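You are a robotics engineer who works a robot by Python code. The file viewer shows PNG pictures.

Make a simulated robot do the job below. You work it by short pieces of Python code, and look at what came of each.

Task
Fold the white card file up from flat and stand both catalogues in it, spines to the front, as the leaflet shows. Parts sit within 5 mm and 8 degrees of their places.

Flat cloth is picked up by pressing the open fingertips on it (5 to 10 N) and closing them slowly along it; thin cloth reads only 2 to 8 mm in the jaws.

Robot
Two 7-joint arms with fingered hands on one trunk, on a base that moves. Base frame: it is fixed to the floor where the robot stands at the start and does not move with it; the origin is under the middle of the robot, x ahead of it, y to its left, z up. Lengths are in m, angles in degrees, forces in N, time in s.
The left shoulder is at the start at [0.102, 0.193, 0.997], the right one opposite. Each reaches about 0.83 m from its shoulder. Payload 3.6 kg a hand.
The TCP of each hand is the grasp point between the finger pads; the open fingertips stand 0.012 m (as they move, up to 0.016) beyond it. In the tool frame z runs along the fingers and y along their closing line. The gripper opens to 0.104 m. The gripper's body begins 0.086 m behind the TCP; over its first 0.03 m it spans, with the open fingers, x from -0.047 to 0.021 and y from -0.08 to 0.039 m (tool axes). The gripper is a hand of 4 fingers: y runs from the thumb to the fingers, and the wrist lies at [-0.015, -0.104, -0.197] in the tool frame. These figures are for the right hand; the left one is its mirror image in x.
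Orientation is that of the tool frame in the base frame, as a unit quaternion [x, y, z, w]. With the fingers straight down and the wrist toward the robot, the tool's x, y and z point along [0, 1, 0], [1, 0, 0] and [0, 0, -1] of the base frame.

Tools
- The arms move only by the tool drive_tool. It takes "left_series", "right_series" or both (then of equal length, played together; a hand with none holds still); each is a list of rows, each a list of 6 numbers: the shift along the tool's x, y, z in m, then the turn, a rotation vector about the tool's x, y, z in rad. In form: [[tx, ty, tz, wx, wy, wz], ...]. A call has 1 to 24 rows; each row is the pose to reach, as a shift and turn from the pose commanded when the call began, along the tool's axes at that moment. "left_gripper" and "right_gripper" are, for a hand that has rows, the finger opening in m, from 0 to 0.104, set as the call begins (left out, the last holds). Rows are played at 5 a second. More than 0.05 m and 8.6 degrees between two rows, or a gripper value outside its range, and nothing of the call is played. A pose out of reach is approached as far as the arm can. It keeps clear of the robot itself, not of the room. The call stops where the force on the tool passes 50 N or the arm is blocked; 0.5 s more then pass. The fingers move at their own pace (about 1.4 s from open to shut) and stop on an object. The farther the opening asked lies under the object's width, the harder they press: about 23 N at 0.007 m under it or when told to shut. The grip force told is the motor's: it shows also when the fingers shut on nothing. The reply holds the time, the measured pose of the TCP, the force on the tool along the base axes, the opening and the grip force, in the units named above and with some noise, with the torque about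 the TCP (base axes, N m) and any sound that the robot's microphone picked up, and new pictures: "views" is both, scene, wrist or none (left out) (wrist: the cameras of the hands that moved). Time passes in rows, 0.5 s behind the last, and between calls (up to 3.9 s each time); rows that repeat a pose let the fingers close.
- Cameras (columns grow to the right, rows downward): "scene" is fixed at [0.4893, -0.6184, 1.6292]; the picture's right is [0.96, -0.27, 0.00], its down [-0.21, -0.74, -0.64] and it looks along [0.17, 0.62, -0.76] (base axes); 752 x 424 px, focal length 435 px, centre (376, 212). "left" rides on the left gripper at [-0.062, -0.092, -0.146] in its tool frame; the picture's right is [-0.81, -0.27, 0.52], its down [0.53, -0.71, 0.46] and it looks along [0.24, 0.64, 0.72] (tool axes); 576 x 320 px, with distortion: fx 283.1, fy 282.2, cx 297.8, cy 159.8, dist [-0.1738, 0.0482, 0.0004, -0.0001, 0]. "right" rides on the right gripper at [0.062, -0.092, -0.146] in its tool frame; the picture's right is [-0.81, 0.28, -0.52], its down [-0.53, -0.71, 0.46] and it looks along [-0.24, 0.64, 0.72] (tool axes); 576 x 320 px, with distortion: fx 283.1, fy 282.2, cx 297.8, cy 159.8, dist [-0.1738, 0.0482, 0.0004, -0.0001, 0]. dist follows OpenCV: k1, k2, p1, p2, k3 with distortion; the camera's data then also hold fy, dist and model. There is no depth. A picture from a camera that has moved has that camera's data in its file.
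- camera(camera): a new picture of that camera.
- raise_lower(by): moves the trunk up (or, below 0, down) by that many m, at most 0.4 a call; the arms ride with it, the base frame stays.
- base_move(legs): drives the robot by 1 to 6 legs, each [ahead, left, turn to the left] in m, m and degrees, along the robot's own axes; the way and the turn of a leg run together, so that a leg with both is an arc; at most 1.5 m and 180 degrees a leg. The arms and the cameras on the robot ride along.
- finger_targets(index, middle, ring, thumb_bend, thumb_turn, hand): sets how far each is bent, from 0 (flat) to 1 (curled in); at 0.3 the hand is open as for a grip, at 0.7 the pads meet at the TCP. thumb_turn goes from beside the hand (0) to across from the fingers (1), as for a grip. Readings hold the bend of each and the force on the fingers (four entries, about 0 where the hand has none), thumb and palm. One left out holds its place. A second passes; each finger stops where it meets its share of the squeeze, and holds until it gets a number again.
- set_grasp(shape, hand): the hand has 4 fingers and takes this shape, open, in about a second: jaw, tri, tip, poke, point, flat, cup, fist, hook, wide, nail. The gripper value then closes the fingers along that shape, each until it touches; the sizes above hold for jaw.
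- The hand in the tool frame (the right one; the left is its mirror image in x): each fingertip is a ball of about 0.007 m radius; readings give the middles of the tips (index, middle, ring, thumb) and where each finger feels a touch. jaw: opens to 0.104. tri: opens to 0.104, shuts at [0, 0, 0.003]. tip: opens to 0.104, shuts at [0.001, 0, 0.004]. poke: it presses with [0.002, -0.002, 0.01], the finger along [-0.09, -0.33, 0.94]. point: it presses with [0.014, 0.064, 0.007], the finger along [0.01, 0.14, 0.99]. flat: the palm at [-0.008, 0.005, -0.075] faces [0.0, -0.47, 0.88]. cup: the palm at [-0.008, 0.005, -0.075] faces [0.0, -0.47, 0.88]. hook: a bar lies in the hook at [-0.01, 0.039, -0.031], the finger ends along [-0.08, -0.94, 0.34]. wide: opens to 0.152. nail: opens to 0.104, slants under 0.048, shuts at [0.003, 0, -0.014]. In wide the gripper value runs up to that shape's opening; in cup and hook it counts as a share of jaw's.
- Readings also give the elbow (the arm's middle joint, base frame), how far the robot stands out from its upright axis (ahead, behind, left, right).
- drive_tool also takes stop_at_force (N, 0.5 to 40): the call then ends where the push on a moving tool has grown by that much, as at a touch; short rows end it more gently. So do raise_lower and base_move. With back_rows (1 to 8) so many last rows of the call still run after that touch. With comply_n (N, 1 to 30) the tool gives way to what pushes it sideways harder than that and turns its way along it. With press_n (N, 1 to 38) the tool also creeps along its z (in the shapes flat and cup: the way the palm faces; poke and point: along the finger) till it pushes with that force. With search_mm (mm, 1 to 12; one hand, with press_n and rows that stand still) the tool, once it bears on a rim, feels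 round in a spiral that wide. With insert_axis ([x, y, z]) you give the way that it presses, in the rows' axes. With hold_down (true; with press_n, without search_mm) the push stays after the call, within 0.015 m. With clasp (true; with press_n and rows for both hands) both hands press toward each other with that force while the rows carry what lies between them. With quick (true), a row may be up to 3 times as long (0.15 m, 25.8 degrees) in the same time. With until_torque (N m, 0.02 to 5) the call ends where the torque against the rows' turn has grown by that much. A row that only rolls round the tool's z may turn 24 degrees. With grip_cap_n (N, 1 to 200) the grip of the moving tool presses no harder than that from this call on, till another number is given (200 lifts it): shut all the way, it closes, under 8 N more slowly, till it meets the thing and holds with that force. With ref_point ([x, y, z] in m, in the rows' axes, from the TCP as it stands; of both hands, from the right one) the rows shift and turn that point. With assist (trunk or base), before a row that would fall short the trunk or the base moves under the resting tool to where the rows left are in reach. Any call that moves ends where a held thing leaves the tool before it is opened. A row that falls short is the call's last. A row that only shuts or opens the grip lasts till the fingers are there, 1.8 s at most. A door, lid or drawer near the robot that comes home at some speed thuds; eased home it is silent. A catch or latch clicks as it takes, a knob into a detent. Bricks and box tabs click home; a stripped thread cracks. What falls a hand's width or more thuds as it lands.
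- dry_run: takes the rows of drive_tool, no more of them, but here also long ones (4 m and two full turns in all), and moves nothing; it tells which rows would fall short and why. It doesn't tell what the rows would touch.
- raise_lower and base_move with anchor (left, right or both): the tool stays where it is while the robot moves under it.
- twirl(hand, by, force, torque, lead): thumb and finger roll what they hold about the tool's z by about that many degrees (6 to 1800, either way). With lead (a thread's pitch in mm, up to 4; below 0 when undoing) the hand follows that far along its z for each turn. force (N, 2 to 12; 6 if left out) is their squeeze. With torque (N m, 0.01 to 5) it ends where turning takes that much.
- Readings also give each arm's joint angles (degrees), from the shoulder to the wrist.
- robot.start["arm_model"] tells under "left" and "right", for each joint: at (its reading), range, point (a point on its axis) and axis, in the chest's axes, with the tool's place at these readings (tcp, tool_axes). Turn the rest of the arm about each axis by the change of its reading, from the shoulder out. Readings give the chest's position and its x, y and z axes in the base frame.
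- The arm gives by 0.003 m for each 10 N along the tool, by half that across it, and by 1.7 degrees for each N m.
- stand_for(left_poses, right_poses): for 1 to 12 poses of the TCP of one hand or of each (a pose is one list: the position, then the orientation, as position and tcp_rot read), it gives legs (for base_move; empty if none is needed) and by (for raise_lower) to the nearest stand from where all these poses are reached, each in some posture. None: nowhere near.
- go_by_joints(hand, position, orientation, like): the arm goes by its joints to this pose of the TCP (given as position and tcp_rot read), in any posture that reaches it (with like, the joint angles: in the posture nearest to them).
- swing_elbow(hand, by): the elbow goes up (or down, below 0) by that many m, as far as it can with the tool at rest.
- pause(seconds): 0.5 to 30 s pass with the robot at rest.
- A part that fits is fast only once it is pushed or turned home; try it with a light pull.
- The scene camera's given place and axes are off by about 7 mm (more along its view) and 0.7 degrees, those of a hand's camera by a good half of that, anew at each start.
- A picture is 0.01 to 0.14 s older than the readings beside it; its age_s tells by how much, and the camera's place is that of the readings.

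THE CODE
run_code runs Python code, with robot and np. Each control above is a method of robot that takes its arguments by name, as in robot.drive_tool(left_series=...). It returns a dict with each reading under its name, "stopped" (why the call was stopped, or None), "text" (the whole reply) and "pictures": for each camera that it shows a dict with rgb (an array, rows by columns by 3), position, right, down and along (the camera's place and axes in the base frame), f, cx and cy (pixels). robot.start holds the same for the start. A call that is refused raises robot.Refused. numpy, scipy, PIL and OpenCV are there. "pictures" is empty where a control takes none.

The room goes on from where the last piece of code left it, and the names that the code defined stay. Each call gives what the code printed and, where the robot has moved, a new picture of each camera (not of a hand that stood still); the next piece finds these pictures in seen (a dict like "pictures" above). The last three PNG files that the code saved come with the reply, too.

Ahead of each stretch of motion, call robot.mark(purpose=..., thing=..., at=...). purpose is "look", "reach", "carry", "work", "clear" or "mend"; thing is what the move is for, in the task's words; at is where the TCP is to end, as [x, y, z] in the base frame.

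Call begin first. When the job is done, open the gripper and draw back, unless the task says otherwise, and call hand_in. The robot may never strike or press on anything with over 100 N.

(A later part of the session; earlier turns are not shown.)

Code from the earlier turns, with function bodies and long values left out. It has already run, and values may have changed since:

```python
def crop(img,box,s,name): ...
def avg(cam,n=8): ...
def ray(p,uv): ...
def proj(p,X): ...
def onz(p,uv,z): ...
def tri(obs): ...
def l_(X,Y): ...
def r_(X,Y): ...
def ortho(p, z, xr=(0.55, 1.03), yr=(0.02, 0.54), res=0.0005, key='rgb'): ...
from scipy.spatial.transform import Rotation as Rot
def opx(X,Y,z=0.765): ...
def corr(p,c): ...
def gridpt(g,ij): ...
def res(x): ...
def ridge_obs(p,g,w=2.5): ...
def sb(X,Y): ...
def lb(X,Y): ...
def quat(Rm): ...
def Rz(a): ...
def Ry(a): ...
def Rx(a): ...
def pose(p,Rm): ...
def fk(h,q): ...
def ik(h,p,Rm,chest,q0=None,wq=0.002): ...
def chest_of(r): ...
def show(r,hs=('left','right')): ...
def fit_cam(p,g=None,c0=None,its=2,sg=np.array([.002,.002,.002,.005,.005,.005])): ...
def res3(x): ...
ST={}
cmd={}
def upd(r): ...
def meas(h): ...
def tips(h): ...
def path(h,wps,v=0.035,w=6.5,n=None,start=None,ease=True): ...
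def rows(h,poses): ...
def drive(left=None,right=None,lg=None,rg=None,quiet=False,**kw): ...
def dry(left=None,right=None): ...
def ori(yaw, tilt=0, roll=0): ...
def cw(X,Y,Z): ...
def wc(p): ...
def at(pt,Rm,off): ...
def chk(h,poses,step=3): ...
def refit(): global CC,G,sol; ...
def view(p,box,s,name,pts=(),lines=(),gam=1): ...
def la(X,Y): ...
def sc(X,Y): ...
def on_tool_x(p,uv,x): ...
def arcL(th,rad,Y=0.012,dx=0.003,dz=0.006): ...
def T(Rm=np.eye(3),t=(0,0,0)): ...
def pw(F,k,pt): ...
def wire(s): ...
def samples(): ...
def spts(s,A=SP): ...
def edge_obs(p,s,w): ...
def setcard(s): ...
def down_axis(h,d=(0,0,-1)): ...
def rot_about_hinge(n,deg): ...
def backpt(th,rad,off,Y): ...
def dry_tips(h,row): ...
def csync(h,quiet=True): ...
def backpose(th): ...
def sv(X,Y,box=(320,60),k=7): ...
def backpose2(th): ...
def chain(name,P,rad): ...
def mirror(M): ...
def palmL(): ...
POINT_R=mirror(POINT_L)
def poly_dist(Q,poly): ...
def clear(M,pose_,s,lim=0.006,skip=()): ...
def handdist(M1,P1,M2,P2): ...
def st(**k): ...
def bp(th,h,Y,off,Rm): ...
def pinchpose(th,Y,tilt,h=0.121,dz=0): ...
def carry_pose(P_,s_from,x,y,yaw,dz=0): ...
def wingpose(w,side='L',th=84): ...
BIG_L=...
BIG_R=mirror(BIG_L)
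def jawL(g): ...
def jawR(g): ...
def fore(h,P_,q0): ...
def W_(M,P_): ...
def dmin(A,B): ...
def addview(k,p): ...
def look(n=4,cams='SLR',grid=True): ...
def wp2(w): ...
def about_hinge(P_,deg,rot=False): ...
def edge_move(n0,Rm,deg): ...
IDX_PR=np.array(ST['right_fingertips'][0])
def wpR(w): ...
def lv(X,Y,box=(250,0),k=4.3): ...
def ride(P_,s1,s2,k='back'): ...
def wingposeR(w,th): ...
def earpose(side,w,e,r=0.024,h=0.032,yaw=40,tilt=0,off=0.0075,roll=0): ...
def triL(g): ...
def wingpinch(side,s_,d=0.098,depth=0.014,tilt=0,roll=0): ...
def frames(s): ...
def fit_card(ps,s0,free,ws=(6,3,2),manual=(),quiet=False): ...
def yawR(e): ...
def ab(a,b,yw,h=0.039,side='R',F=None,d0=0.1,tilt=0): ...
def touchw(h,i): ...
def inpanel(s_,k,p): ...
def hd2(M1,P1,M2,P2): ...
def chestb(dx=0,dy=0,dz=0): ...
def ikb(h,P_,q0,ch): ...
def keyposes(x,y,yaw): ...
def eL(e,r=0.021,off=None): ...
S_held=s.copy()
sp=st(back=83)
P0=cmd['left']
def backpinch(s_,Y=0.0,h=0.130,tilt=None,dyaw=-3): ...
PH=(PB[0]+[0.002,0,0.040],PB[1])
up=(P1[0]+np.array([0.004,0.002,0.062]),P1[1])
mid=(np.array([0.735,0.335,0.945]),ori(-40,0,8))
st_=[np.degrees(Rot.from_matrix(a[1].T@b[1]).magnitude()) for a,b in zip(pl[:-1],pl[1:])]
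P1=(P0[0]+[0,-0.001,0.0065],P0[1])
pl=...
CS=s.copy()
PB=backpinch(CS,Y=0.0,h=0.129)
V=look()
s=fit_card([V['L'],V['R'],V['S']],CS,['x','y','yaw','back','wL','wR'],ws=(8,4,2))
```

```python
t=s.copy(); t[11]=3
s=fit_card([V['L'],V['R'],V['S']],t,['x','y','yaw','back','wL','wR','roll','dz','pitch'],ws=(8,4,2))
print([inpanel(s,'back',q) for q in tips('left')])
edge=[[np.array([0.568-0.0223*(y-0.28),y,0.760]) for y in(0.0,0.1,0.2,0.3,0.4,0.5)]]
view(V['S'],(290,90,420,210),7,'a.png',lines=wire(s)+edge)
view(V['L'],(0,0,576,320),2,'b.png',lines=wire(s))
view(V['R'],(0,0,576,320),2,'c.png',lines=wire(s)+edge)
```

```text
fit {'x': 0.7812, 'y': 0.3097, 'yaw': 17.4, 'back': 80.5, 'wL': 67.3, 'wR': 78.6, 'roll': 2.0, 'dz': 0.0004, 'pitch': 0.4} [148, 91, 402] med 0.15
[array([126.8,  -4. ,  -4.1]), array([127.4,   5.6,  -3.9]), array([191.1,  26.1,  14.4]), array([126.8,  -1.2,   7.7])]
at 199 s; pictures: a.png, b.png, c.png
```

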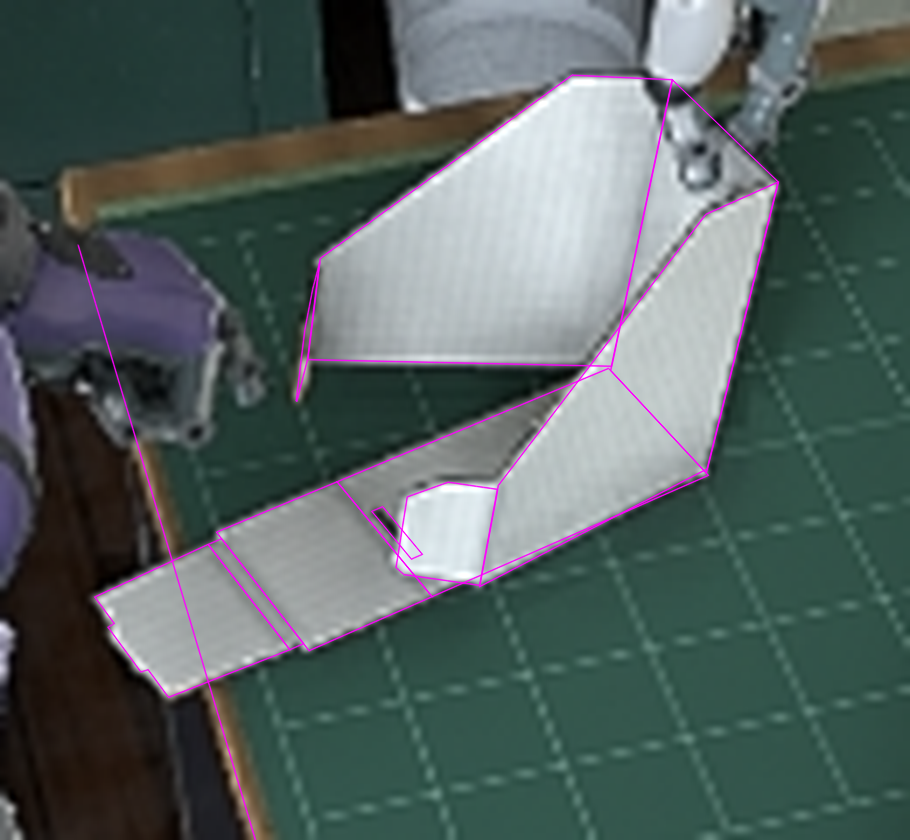

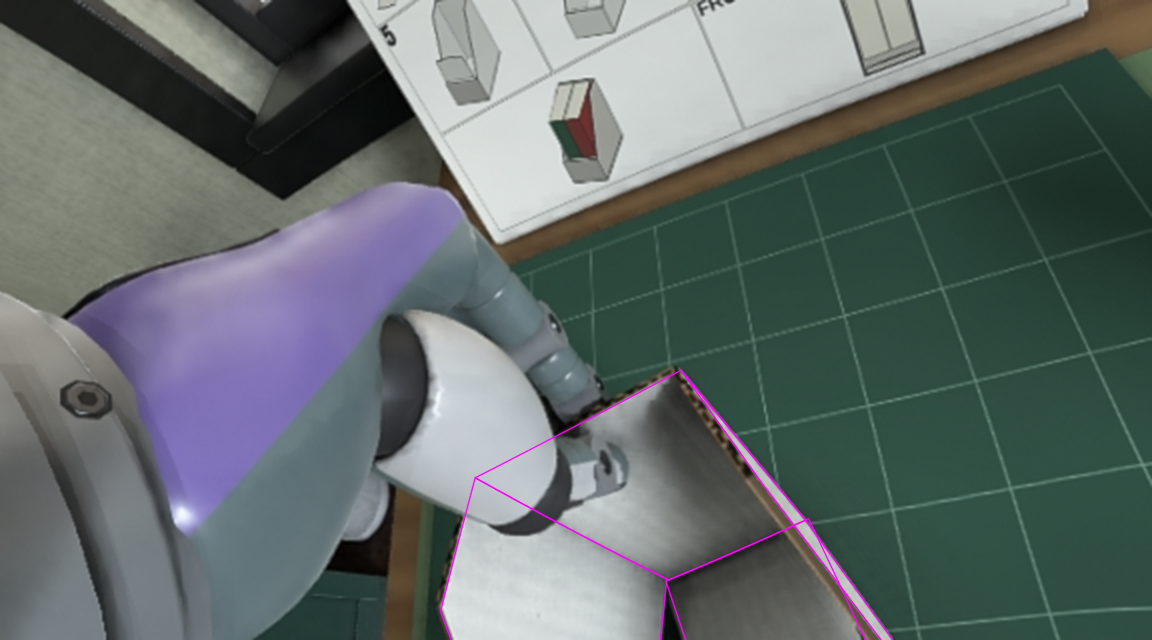

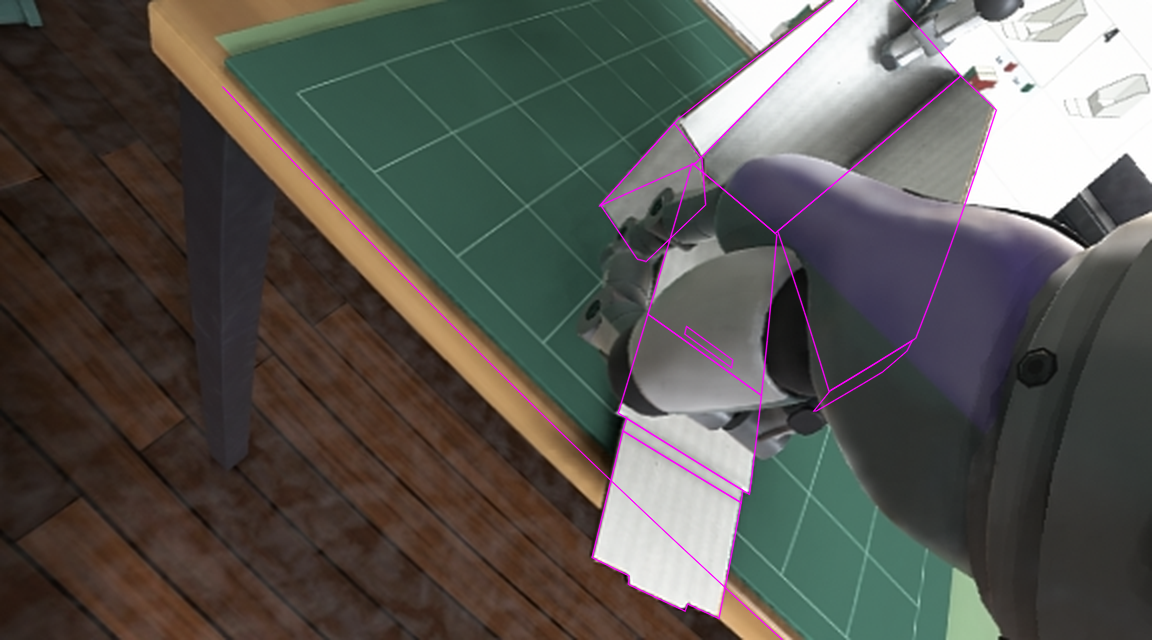

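```python
CS=s.copy(); setcard(CS); S_a=s.copy()
s2=st(x=0.757,y=0.303,yaw=22.5,back=88,roll=0,dz=0,pitch=0)
PL=ride(cmd['left'],CS,s2)
def wLpose(w,off=0.009,d=0.117,h=0.046,yaw=-6,tilt=6,s_=None):
    t=(CS if s_ is None else s_).copy(); t[4]=w
    return at(pw(frames(t),'wL',(h,d,-off)),ori(t[2]+yaw,tilt),IDX_PR),t
Pr=wLpose(67,off=0.024,s_=s2)[0]
P0=cmd['right']; Pm=(np.array([P0[0][0]-0.012,Pr[0][1]+0.002,0.818]),Pr[1])
pr=path('right',[Pm,Pr],n=8); pl=[cmd['left']]*2+path('left',[PL],n=6)
for i,(a,b) in enumerate(zip(pl,pr)):
    u=max(0,(i-1)/6); print(np.round(b[0],3),clear(POINT_R,b,S_a+(s2-S_a)*u,0.015),hd2(BIG_L,a,BIG_R,b))
for w in(67,78,90):
    P_,t_=wLpose(w,s_=s2); print(w,clear(POINT_R,P_,t_,0.008),hd2(BIG_L,PL,BIG_R,P_),dmin(fore('left',PL,ST['left_joint angles'])[2],fore('right',P_,ST['right_joint angles'])[2]+W_(BIG_R,P_)))
chk('left',pl,7); chk('right',pr,3); dry(left=pl,right=pr)
```

```text
[0.551 0.309 0.806] {} (149, 'wrist', 'wrist')
[0.547 0.318 0.81 ] {} (147, 'wrist', 'wrist')
[0.544 0.327 0.814] {} (133, 'wrist', 'wrist')
[0.544 0.332 0.817] {} (115, 'wrist', 'wrist')
[0.545 0.333 0.819] {} (98, 'wrist', 'wrist')
[0.552 0.332 0.82 ] {} (78, 'wrist', 'wrist')
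[0.562 0.332 0.821] {'idx2-wL': 10.9, 'idx2-eL': 11.2, 'idx1-wL': 11.8, 'idx1-eL': 12.6} (57, 'wrist', 'wrist')
[0.572 0.331 0.822] {'idx1-wL': 11.9, 'idx2-wL': 12.6, 'mid1-wL': 14.5} (38, 'wrist', 'wrist')
67 {'idx1-wL': -3.5, 'idx2-wL': -2.9, 'idx2-eL': 5.1} (37, 'wrist', 'wrist') -16
78 {'idx1-wL': -2.5, 'idx2-wL': -2.2, 'idx2-eL': 4.9} (38, 'wrist', 'wrist') 3
90 {'idx2-wL': -1.3, 'idx1-wL': -1.3, 'idx2-eL': 5.0} (38, 'wrist', 'wrist') 14
left 0 [0.802 0.312 0.896] [111.   9. -68.  56.  40. -85.  63.] 0.0 elb [0.49 0.47 1.06] wr [0.71 0.29 1.1 ]
left 7 [0.76  0.304 0.896] [106.  15. -71.  80.  31. -94.  80.] 0.0 elb [0.48 0.51 1.04] wr [0.64 0.28 1.08]
right 0 [0.551 0.309 0.806] [  88.   21.  -76.  118. -152.   92. -113.] 0.0 elb [ 0.43 -0.02  0.95] wr [0.46 0.27 1.01]
right 3 [0.544 0.332 0.817] [  91.   15.  -76.  114. -147.   96. -112.] 0.0 elb [0.44 0.01 0.96] wr [0.47 0.29 1.02]
right 6 [0.562 0.332 0.821] [  92.   15.  -74.  110. -145.   94. -114.] 0.0 elb [0.45 0.01 0.96] wr [0.49 0.29 1.03]
right 7 [0.572 0.331 0.822] [  92.   15.  -74.  109. -144.   93. -115.] 0.0 elb [0.45 0.01 0.96] wr [0.5  0.29 1.03]
every row is in reach
left fingertips at the last pose, as now bent (base frame): [[0.764, 0.302, 0.892], [0.76, 0.312, 0.893], [0.738, 0.325, 0.957], [0.752, 0.302, 0.893]]
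right fingertips at the last pose, as now bent (base frame): [[0.628, 0.362, 0.815], [0.574, 0.321, 0.879], [0.577, 0.306, 0.885], [0.599, 0.357, 0.845]]
at 199 s; pictures: scene
```

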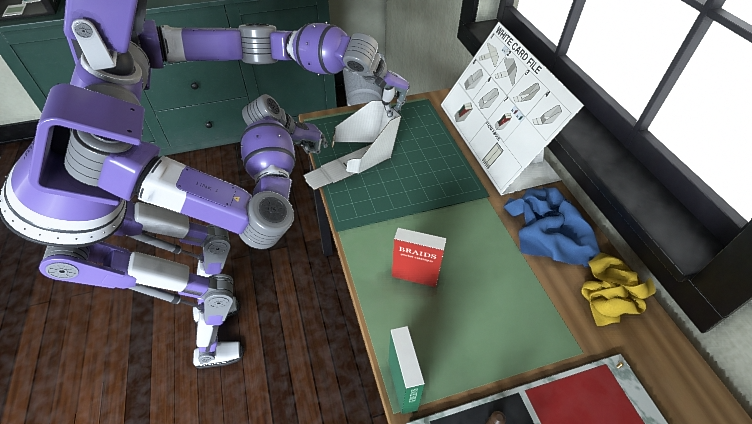

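```python
sA=st(x=0.759,y=0.303,yaw=22.0,back=81.5,roll=0,dz=0,pitch=0); PLA=ride(cmd['left'],CS,sA)
sB=sA.copy(); sB[3]=88; PLB=(ride(PLA,sA,sB)[0],Rz(22)@Ry(3)@Rz(-22)@PLA[1])
sD=sA.copy(); sD[3]=90.6; PLD=(ride(PLA,sA,sD)[0],PLB[1])
def armgap(PL_,PR_): return dmin(fore('left',PL_,ST['left_joint angles'])[2]+W_(BIG_L,PL_),fore('right',PR_,ST['right_joint angles'])[2]+W_(BIG_R,PR_))
for yw in(-6,4,12):
  for tl in(6,0,-5):
    o=[]
    for w,off in((67,0.022),(90,0.010)):
        P_,t_=wLpose(w,s_=sB,yaw=yw,tilt=tl,d=0.120,h=0.049,off=off); o+=[clear(POINT_R,P_,t_,0.005),armgap(PLB,P_)]
    print(yw,tl,o)
chk('left',[PLA,PLB,PLD],1)
```

```text
-6 6 [{}, -9, {'idx2-wL': -0.1, 'idx1-wL': 1.6, 'idx2-eL': 3.6}, 33]
-6 0 [{}, 15, {'idx2-wL': 0.2, 'idx1-wL': 2.5, 'idx2-eL': 3.3}, 53]
-6 -5 [{}, 35, {'idx2-wL': 0.2, 'idx1-wL': 3.1, 'idx2-eL': 3.1}, 71]
4 6 [{}, -2, {'idx2-wL': -0.8, 'idx1-wL': 0.8, 'idx2-eL': 3.4}, 45]
4 0 [{}, 22, {'idx2-wL': -0.7, 'idx1-wL': 1.4, 'idx2-eL': 3.0}, 66]
4 -5 [{}, 42, {'idx2-wL': -0.7, 'idx1-wL': 1.8, 'idx2-eL': 2.8}, 84]
12 6 [{}, 4, {'idx2-wL': -1.3, 'idx1-wL': 0.2, 'idx2-eL': 3.3}, 49]
12 0 [{}, 27, {'idx2-wL': -1.5, 'idx1-wL': 0.6, 'idx2-eL': 2.9}, 73]
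12 -5 [{}, 47, {'idx2-wL': -1.6, 'idx1-wL': 0.8, 'idx2-eL': 2.6}, 93]
left 0 [0.775 0.31  0.895] [108.  13. -69.  69.  38. -90.  73.] 0.0 elb [0.48 0.5  1.05] wr [0.68 0.29 1.1 ]
left 1 [0.762 0.304 0.896] [108.  13. -68.  71.  40. -93.  74.] 0.0 elb [0.48 0.5  1.05] wr [0.68 0.29 1.1 ]
left 2 [0.756 0.302 0.896] [108.  13. -68.  72.  40. -94.  74.] 0.0 elb [0.48 0.5  1.05] wr [0.67 0.29 1.1 ]
at 199 s; pictures: none, as the robot has not moved
```

```python
Pr=wLpose(67,off=0.026,s_=sB,yaw=-4,tilt=-2,d=0.120,h=0.052)[0]
P0=cmd['right']; Pm=(np.array([P0[0][0]-0.014,Pr[0][1]+0.002,0.818]),Pr[1])
pr=path('right',[Pm,Pr],n=8); pl=[cmd['left']]*2+path('left',[PLA],n=6)
for i,(a,b) in enumerate(zip(pl,pr)):
    u=max(0,(i-1)/6); print(clear(POINT_R,b,S_a+(sA-S_a)*u,0.012),end=' ')
robot.mark(purpose='carry',thing='white card file (let its front flap overhang the table edge)',at=[float(v) for v in PLA[0]])
r=drive(left=pl,right=pr)
V=look()
s=fit_card([V['L'],V['R'],V['S']],sA,['x','y','yaw','back','wL','wR','roll','dz'],ws=(12,8,4,2))
view(V['S'],(290,90,420,210),7,'a.png',lines=wire(s)+edge)
print(clear(POINT_R,cmd['right'],s,0.02))
```

```text
{} {} {} {} {} {} {} {'idx1-wL': 10.5, 'idx1-eL': 11.2, 'idx2-wL': 11.3, 'idx2-eL': 11.3, 'mid1-eL': 11.4} t 200.7 stopped None []
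left [0.7769, 0.3105, 0.8969] F [-0.1, -0.1, 3.9] gap 0.0 grip 23.4 ff [11.3, 11.2, 0.0, 0.0, 22.2, 0.1] q [108.1, 12.6, -67.9, 68.6, 36.9, -90.4, 72.8] elb [0.4798, 0.4957, 1.0436]
right [0.5722, 0.3307, 0.8203] F [0.0, 0.2, -0.7] gap 0.0 grip 0.1 ff [0.0, 0.0, 0.0, 0.0, 0.0, 0.0] q [93.4, 18.0, -79.0, 113.6, -151.3, 88.1, -111.0] elb [0.4442, -0.0021, 0.9669]
  err mm [1.6 1.  2.1] deg 0.3
  err mm [ 0.4 -1.7  1.4] deg 0.4
["left joints allow a turn about the tool's z of: [100.0, -40.0]", "right joints allow a turn about the tool's z of: [60.0, -50.0]", 'stops so far: 1, the hardest at 50 N']
fit {'x': 0.7724, 'y': 0.3042, 'yaw': 15.3, 'back': 87.1, 'wL': 68.3, 'wR': 78.3, 'roll': -1.6, 'dz': 0.0005} [173, 110, 385] med 0.21
{'idx2-wL': 3.3, 'idx2-eL': 3.3, 'idx1-wL': 12.3, 'idx1-eL': 13.7}
at 201 s; pictures: scene, right, left, a.png
```

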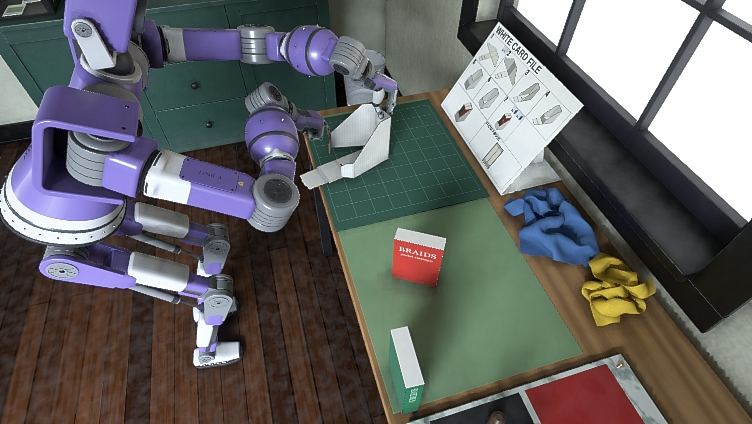

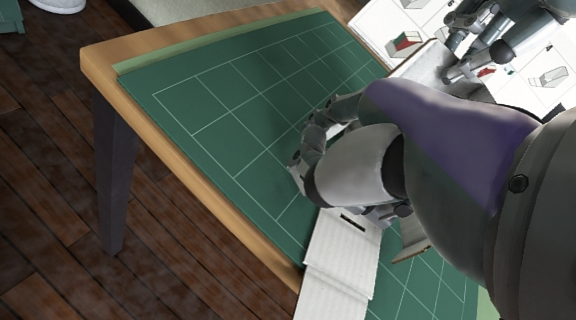

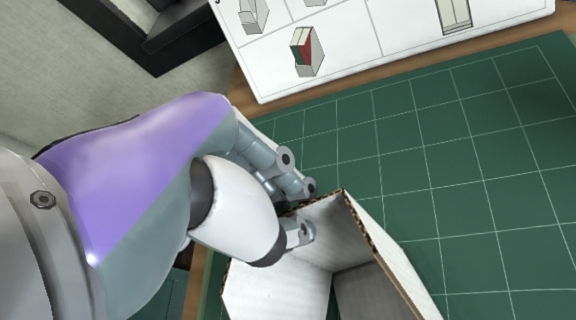

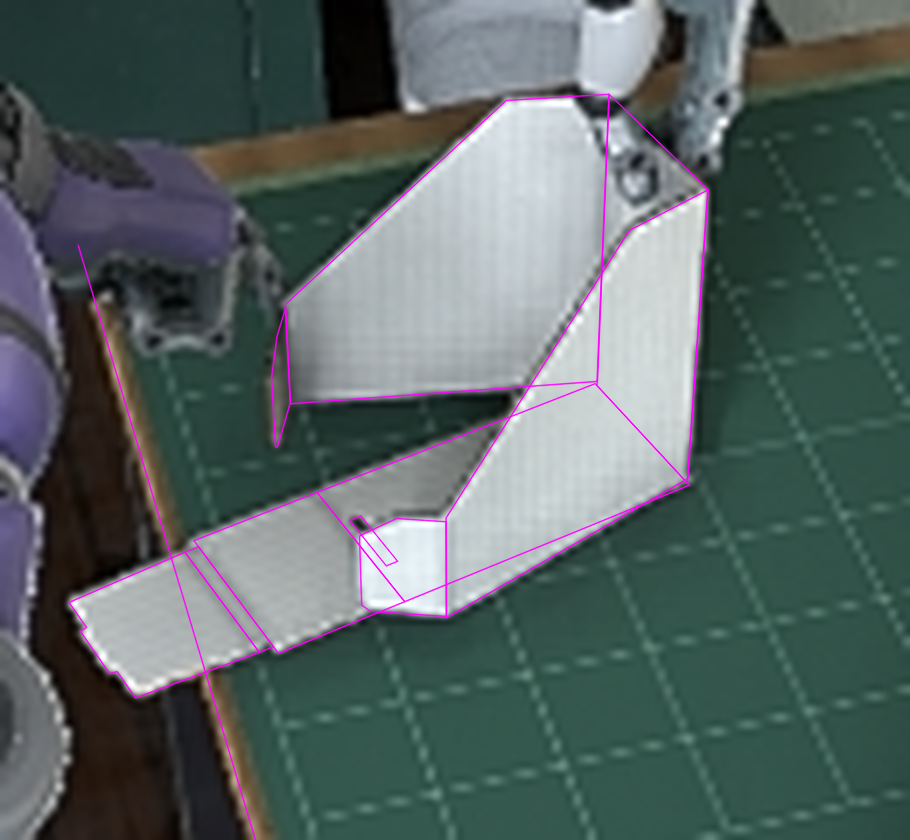

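```python
CS=s.copy(); setcard(CS)
sD=st(back=90.6,roll=0,dz=0)
PLD=(ride(cmd['left'],CS,sD)[0],cmd['left'][1])
qR=ST['right_joint angles']
K,_=keyposes(CS[0],CS[1],CS[2])
for extra in(0,5):
    PLx=(PLD[0],Rz(15)@Ry(extra)@Rz(-15)@PLD[1])
    print('extra',extra,np.round(ik('left',*PLx,chest_of(ST),ST['left_joint angles'])[0]))
    for nm,P_ in K:
        q,e,pp=ik('right',*P_,chest_of(ST),qR); print('  ',nm,np.round(q),round(e,1),np.round(pp[5],2),np.round(pp[3],2),armgap(PLx,P_))
print(inpanel(CS,'wL',tips('right')[0]), ST['left_fingertips'])
W=np.array([-0.011,0.087,-0.013]); F=frames(st(roll=0))
for yw in(15,30,45):
  for tl in(0,5,-5):
    P_=at(pw(F,'front',(-0.110,0,-0.016)),ori(yw,tl),W); q,e,pp=ik('right',*P_,chest_of(ST),qR); print(yw,tl,np.round(q),round(e,1),np.round(pp[5],2),np.round(pp[3],2))
```

```text
extra 0 [107.  13. -68.  71.  37. -92.  74.]
   lift [  18.   28.  -26.  134. -164.   59. -172.] 16.9 [0.36 0.1  0.89] [ 0.14 -0.07  0.83] 249
   45 [ 102.   45. -101.  143. -164.   76.  -99.] 7.4 [0.38 0.15 0.99] [ 0.4  -0.13  1.02] 175
   90 [  93.   35.  -76.  131. -151.   88. -111.] 0.0 [0.44 0.2  1.03] [ 0.42 -0.09  0.98] 90
   in90 [  95.   25.  -73.  109. -144.   84. -119.] 0.0 [0.53 0.23 1.03] [ 0.44 -0.04  0.99] 14
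   tuck [  90.   23.  -73.  102. -149.   78. -122.] 0.0 [0.55 0.24 0.99] [ 0.44 -0.03  0.96] 21
extra 5 [109.  11. -66.  65.  41. -92.  70.]
   lift [  18.   28.  -26.  134. -164.   59. -172.] 16.9 [0.36 0.1  0.89] [ 0.14 -0.07  0.83] 258
   45 [ 102.   45. -101.  143. -164.   76.  -99.] 7.4 [0.38 0.15 0.99] [ 0.4  -0.13  1.02] 183
   90 [  93.   35.  -76.  131. -151.   88. -111.] 0.0 [0.44 0.2  1.03] [ 0.42 -0.09  0.98] 97
   in90 [  95.   25.  -73.  109. -144.   84. -119.] 0.0 [0.53 0.23 1.03] [ 0.44 -0.04  0.99] 20
   tuck [  90.   23.  -73.  102. -149.   78. -122.] 0.0 [0.55 0.24 0.99] [ 0.44 -0.03  0.96] 28
[ 51.6 138.9  -6.8] [[-0.0123, 0.0024, 0.0043], [0.0084, 0.0062, 0.0027], [0.0244, -0.0048, -0.0653], [0.0002, -0.0063, 0.0017]]
15 0 [ 109.   30. -123.  137. -164.   83.  -72.] 0.0 [0.35 0.19 0.93] [ 0.45 -0.07  1.03]
15 5 [  90.   37.  -98.  136. -159.   88.  -93.] 0.0 [0.37 0.19 0.95] [ 0.4  -0.1   0.97]
15 -5 [ 129.    6. -147.  136. -164.   80.  -37.] 5.1 [0.34 0.19 0.92] [0.49 0.05 1.12]
30 0 [  73.   48.  -82.  137. -164.   73. -121.] 1.9 [0.38 0.14 0.94] [ 0.33 -0.15  0.94]
30 5 [  83.   47.  -89.  137. -156.   75. -117.] 0.0 [0.39 0.15 0.95] [ 0.36 -0.14  0.96]
30 -5 [  29.   32.  -34.  136. -164.   72. -162.] 14.0 [0.37 0.12 0.92] [ 0.19 -0.08  0.84]
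45 0 [  85.   56.  -91.  134. -153.   54. -134.] 0.0 [0.4  0.1  0.93] [ 0.34 -0.17  0.99]
45 5 [  87.   53.  -89.  133. -145.   60. -137.] 0.0 [0.42 0.11 0.95] [ 0.35 -0.17  0.99]
45 -5 [  83.   58.  -93.  134. -162.   48. -130.] 0.0 [0.39 0.09 0.92] [ 0.32 -0.18  0.99]
at 201 s; pictures: none, as the robot has not moved
```

```python
P0=cmd['left']
Rn=Rz(-5.5)@Rz(15)@Ry(4)@Rz(-15)@P0[1]
PLB=(P0[0]+Rz(15)@np.array([-0.002,0.001,-0.001]),Rn)
robot.mark(purpose='work',thing='white card file (hold it down by its back)',at=[float(v) for v in PLB[0]])
r=drive(left=path('left',[PLB],n=3)+[PLB]*3,press_n=10,hold_down=True,insert_axis=down_axis('left'))
print(ST['left_fingertips'])
V=look()
s=fit_card([V['L'],V['R'],V['S']],st(roll=0,dz=0),['x','y','yaw','back','wL','wR','roll'],ws=(8,4,2))
view(V['S'],(290,90,420,210),7,'a.png',lines=wire(s)+edge)
view(V['R'],(0,0,576,320),2,'c.png',lines=wire(s))
print(inpanel(s,'wL',tips('right')[0]),[inpanel(s,'back',q) for q in tips('left')])
```

```text
t 202.1 stopped None []
left [0.7755, 0.3088, 0.8944] F [1.2, -3.0, 9.0] gap 0.0 grip 22.8 ff [13.7, 11.4, 0.1, 0.0, 24.5, 0.0] q [108.5, 12.6, -66.4, 66.1, 41.2, -88.5, 65.2] elb [0.4832, 0.4987, 1.0485]
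  err mm [ 2.4 -1.2  0.6] deg 0.6
["left joints allow a turn about the tool's z of: [90.0, -40.0]", 'stops so far: 1, the hardest at 50 N']
[[-0.0106, 0.0017, 0.0038], [0.0107, 0.005, 0.0032], [0.0244, -0.0048, -0.0653], [0.0013, -0.0078, 0.0018]]
fit {'x': 0.7696, 'y': 0.3041, 'yaw': 12.5, 'back': 87.5, 'wL': 69.7, 'wR': 78.2, 'roll': -1.6} [180, 110, 372] med 0.17
[ 53.4 138.2  -4. ] [array([124.4, -10.7,  -3.9]), array([124.7,  10.9,  -4.7]), array([193.6,  24.2,   2.9]), array([1.269e+02, 1.000e-01, 6.800e+00])]
at 202 s; pictures: scene, left, a.png, c.png
```

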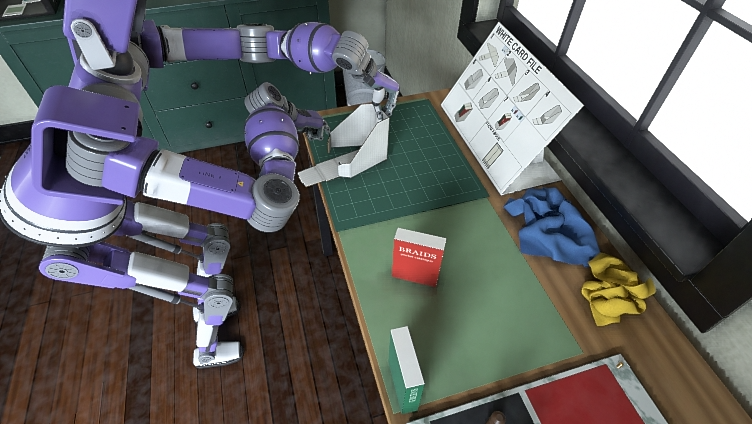

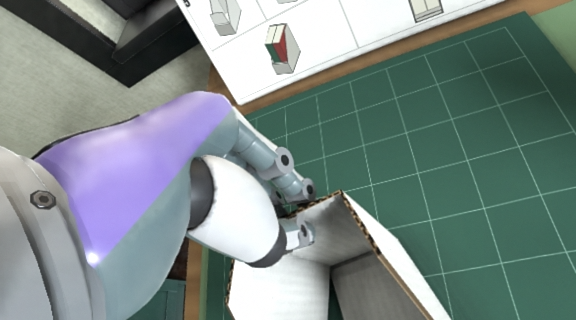

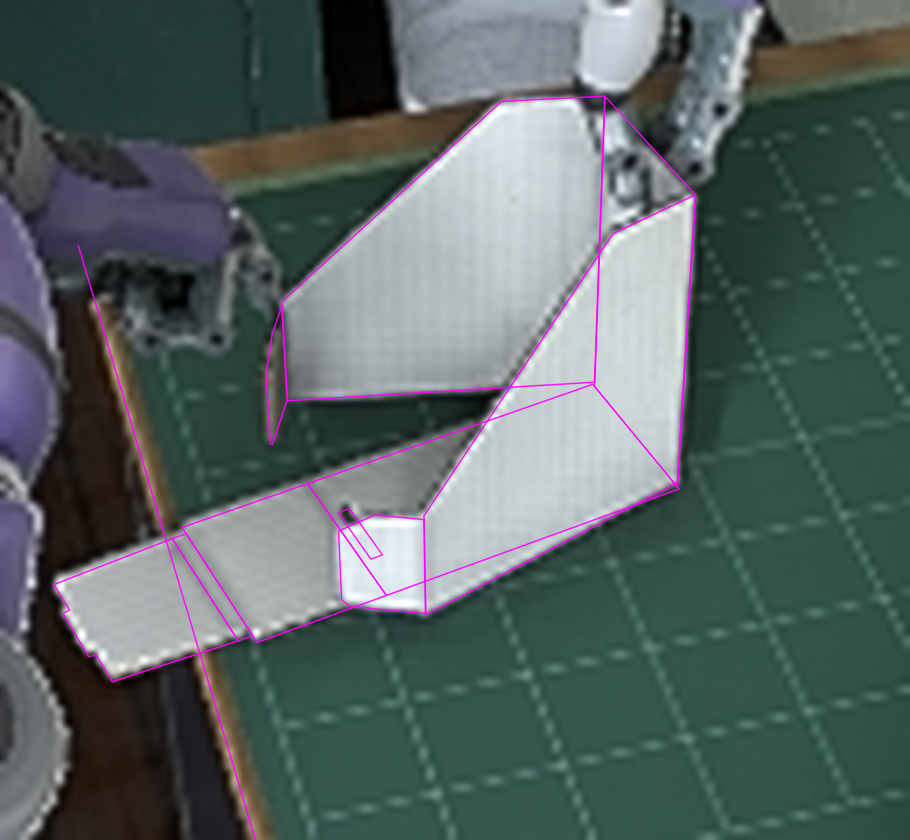

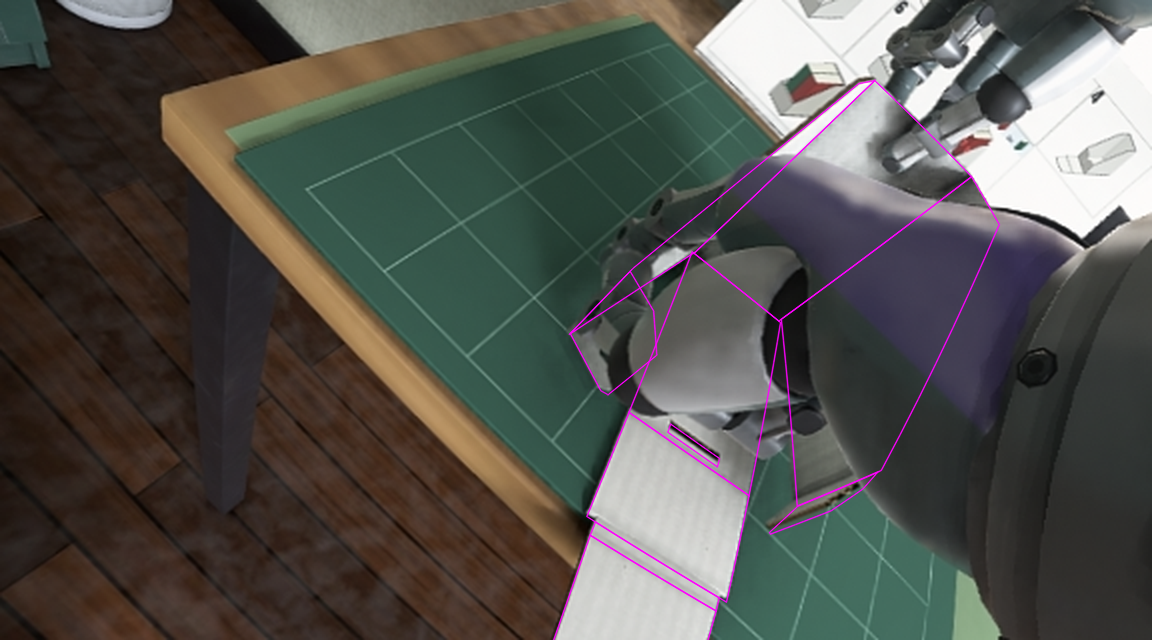

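```python
CS=s.copy(); setcard(CS)
P0=cmd['left']
PLB=(P0[0]+Rz(13)@np.array([-0.001,-0.0042,0]),Rz(4)@Rz(13)@Rx(1.5)@Rz(-13)@P0[1])
r=drive(left=path('left',[PLB],n=2)+[PLB]*3,press_n=10,hold_down=True,insert_axis=down_axis('left'))
print(ST['left_fingertips'],ST['left_ft_torque'])
V=look()
s=fit_card([V['L'],V['R'],V['S']],st(roll=0,dz=0),['x','y','yaw','back','wL','wR','roll'],ws=(8,4,2))
view(V['S'],(290,90,420,210),7,'a.png',lines=wire(s)+edge)
print(inpanel(s,'wL',tips('right')[0]),[inpanel(s,'back',q) for q in tips('left')])
```

```text
t 203.3 stopped None []
left [0.7751, 0.306, 0.8936] F [0.8, -1.0, 9.5] gap 0.0 grip 23.1 ff [11.9, 12.6, 0.1, 0.0, 23.9, 0.0] q [109.1, 10.2, -67.1, 63.5, 39.6, -90.8, 68.0] elb [0.4844, 0.481, 1.0491]
  err mm [ 1.3 -0.7  4.9] deg 0.6
["left joints allow a turn about the tool's z of: [90.0, -40.0]", 'stops so far: 1, the hardest at 50 N']
[[-0.0092, 0.002, 0.0031], [0.0126, 0.0054, 0.0036], [0.0244, -0.0048, -0.0653], [0.0015, -0.0074, 0.0024]] [0.03, -0.06, -0.05]
fit {'x': 0.7709, 'y': 0.305, 'yaw': 15.0, 'back': 88.6, 'wL': 69.7, 'wR': 78.2, 'roll': -0.2} [187, 104, 383] med 0.19
[ 54.8 136.8 -11.3] [array([125. ,  -9.5,  -4.2]), array([124.2,  12.5,  -4.6]), array([193.6,  23.7,   1.9]), array([126.4,  -0.2,   6.5])]
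at 203 s; pictures: scene, left, a.png
```

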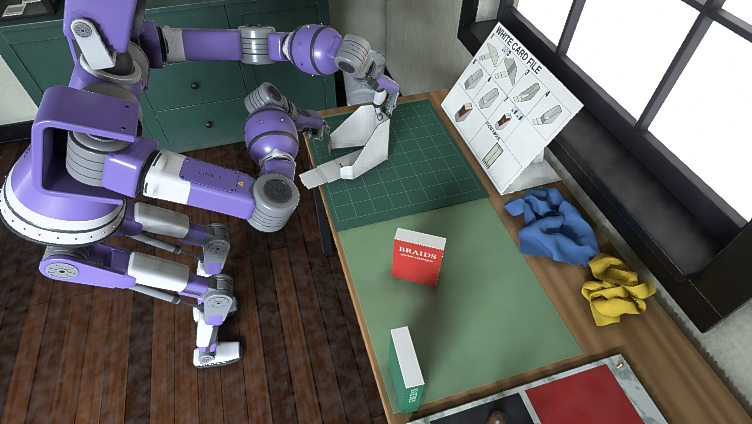

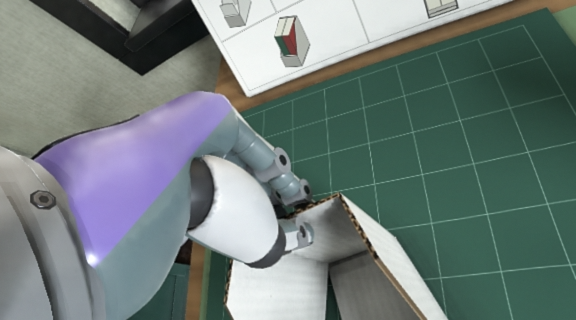

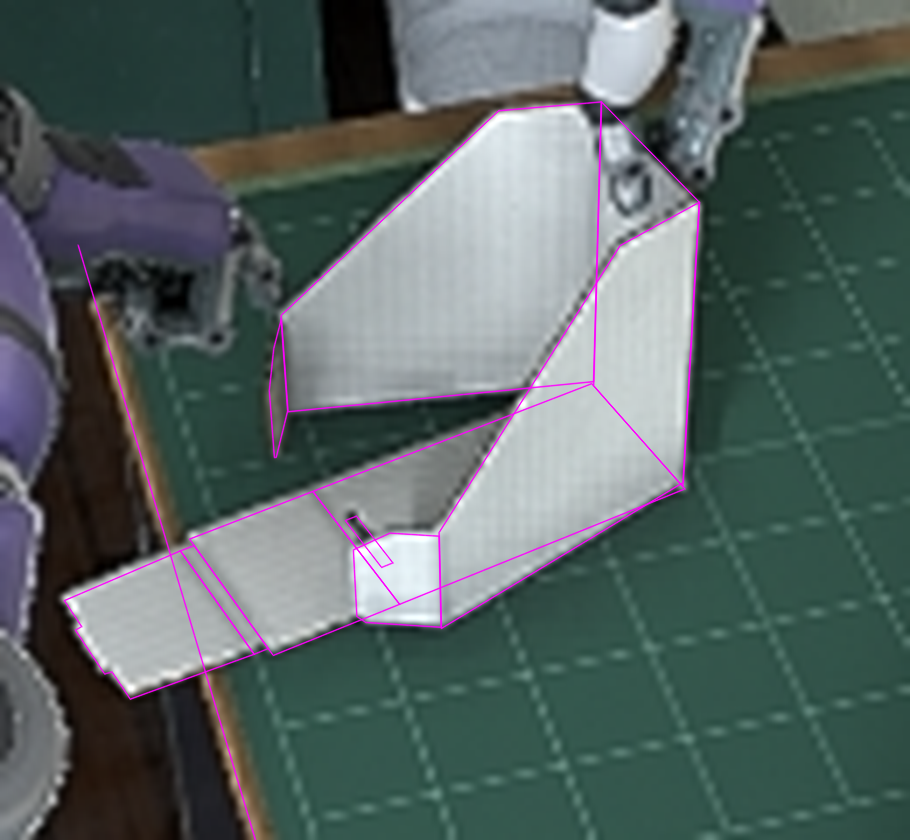

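```python
CS=s.copy(); setcard(CS)
def wl(w,off=0.010,d=0.121): return wLpose(w,off=off,d=d,h=0.051,yaw=0,tilt=-2)[0]
ps=[wl(69.7,0.016,0.130),wl(70,0.014,0.122),wl(76),wl(83),wl(88),wl(89.5)]
for p in ps: print(armgap(cmd['left'],p),end=' ')
robot.mark(purpose='work',thing='left side of the white card file (set it square)',at=[float(v) for v in ps[-1][0]])
r=drive(right=ps)
V=look()
s=fit_card([V['L'],V['R'],V['S']],st(wL=90),['x','y','yaw','back','wL','wR','eL'],ws=(8,4,2))
view(V['S'],(290,90,420,210),7,'a.png',lines=wire(s)+edge)
view(V['R'],(0,0,576,320),2,'c.png',lines=wire(s))
view(V['L'],(0,0,576,320),2,'b.png',lines=wire(s))
print(inpanel(s,'wL',tips('right')[0]),inpanel(s,'wL',touchw('right',0)))
```

```text
15 11 21 30 37 39 t 204.9 stopped None []
right [0.5851, 0.2897, 0.8175] F [0.5, 0.6, -0.2] gap 0.0 grip 0.1 ff [0.2, 0.1, 0.0, 0.1, 0.0, 0.0] q [93.1, 24.7, -78.0, 115.9, -150.6, 86.3, -111.0] elb [0.4391, -0.0353, 0.9738]
  err mm [-0.5 -0.1  0.2] deg 0.2
["right joints allow a turn about the tool's z of: [80.0, -50.0]", 'stops so far: 1, the hardest at 50 N']
fit {'x': 0.7724, 'y': 0.3072, 'yaw': 15.8, 'back': 88.6, 'wL': 87.3, 'wR': 77.9, 'eL': 63.6} [156, 165, 331] med 0.3
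[ 51.2 123.4  -4.9] [ 55.6 118.   -9.5]
at 205 s; pictures: scene, right, a.png, c.png, b.png
```

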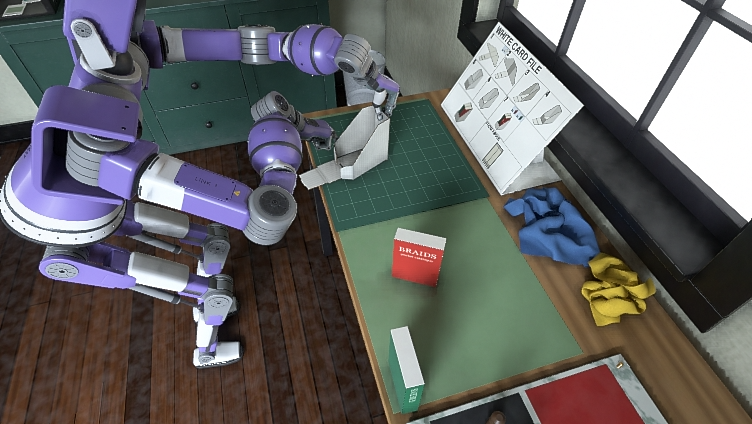

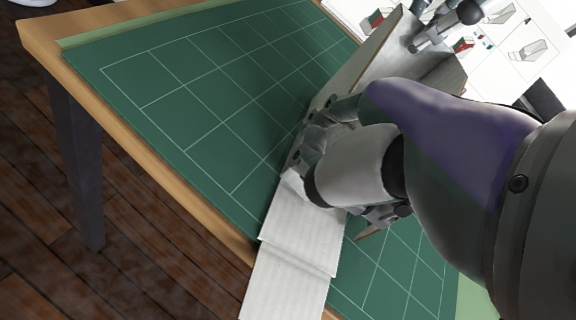

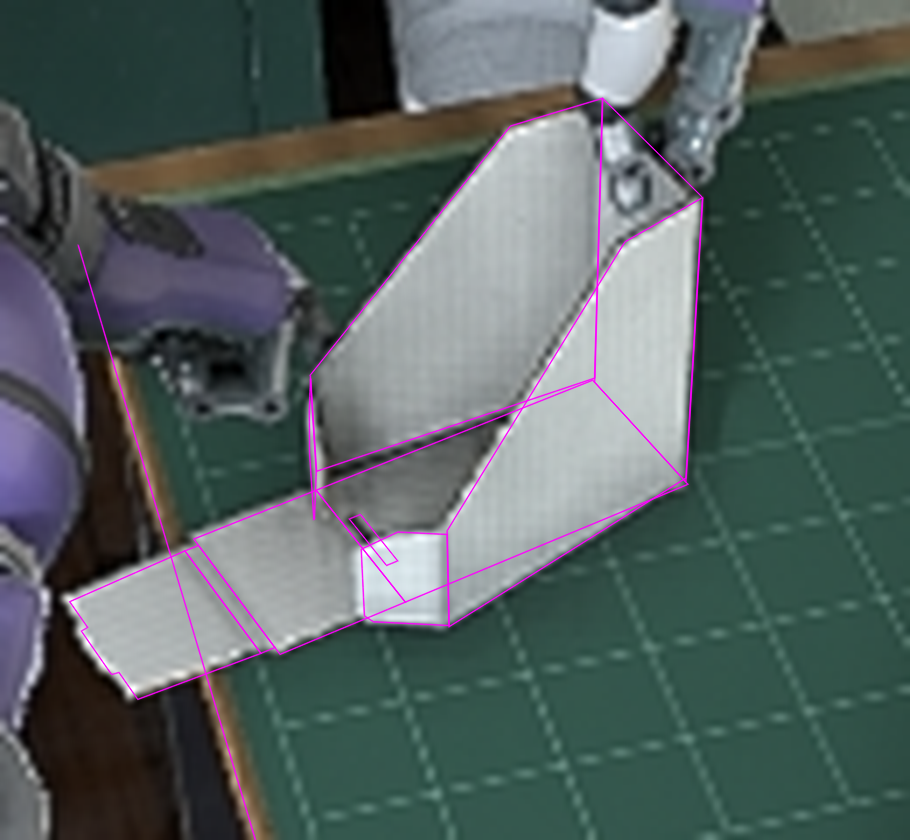

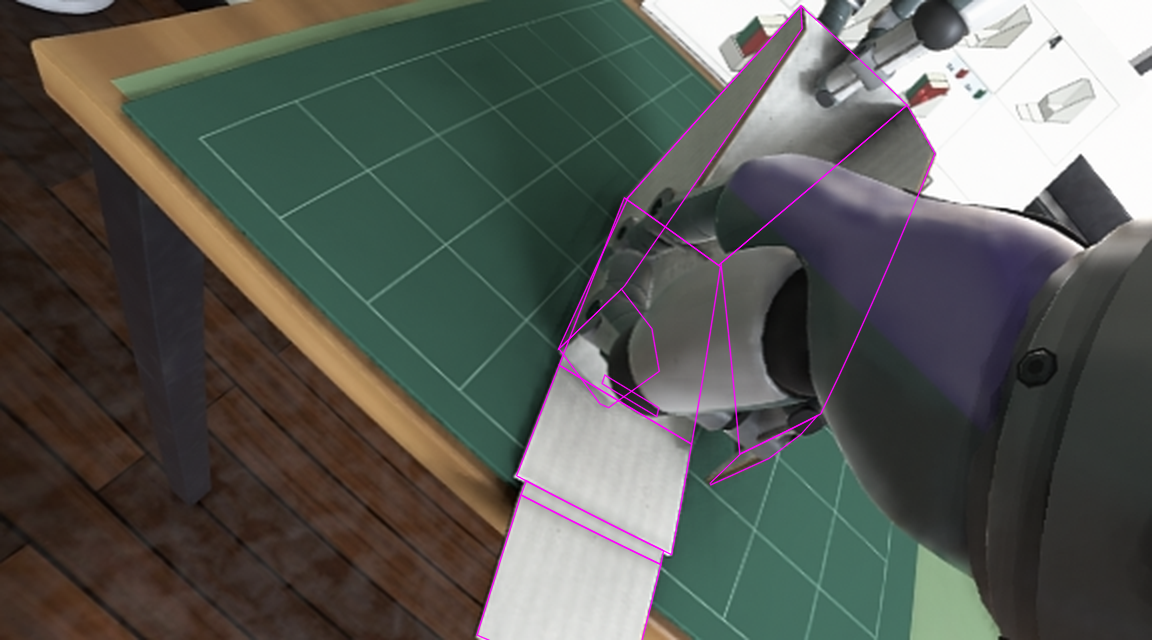

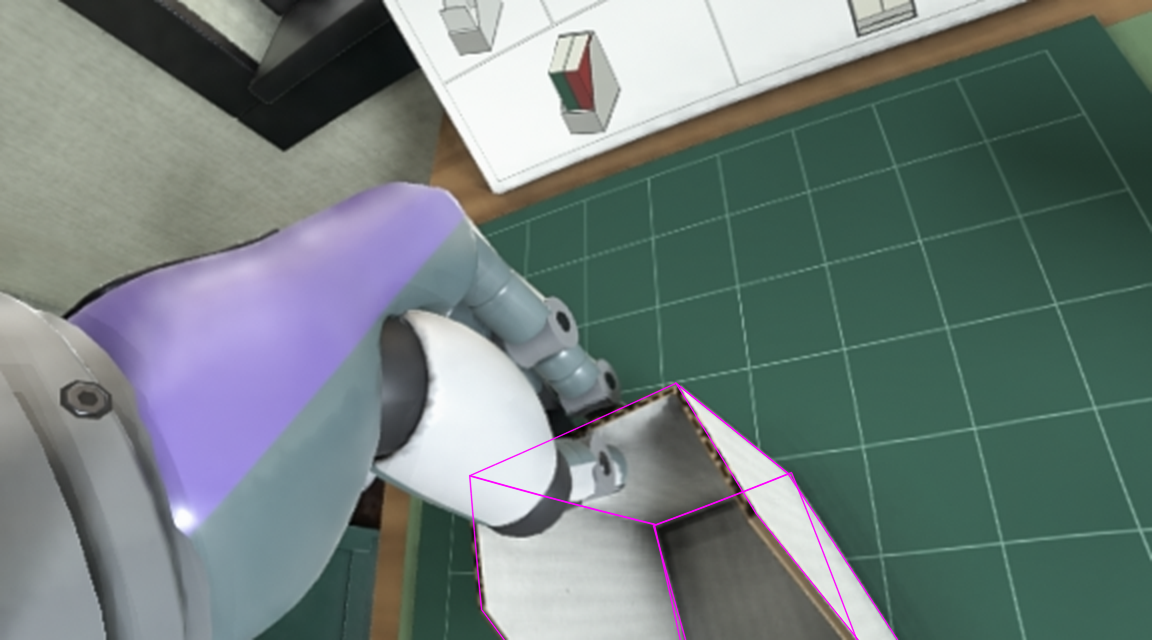

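```python
V=look(n=10)
view(V['R'],(250,130,340,250),8,'c.png',gam=0.8)
view(V['R'],(250,130,340,250),8,'b.png',lines=wire(np.r_[s[:4],90,s[5],75,s[7:]]),gam=0.8)
view(V['S'],(315,125,375,190),14,'a.png')
print(wc(V['R']['position']))
```

```text
[-0.28256525  0.09621222  0.19628168]
at 205 s; pictures: c.png, b.png, a.png
```

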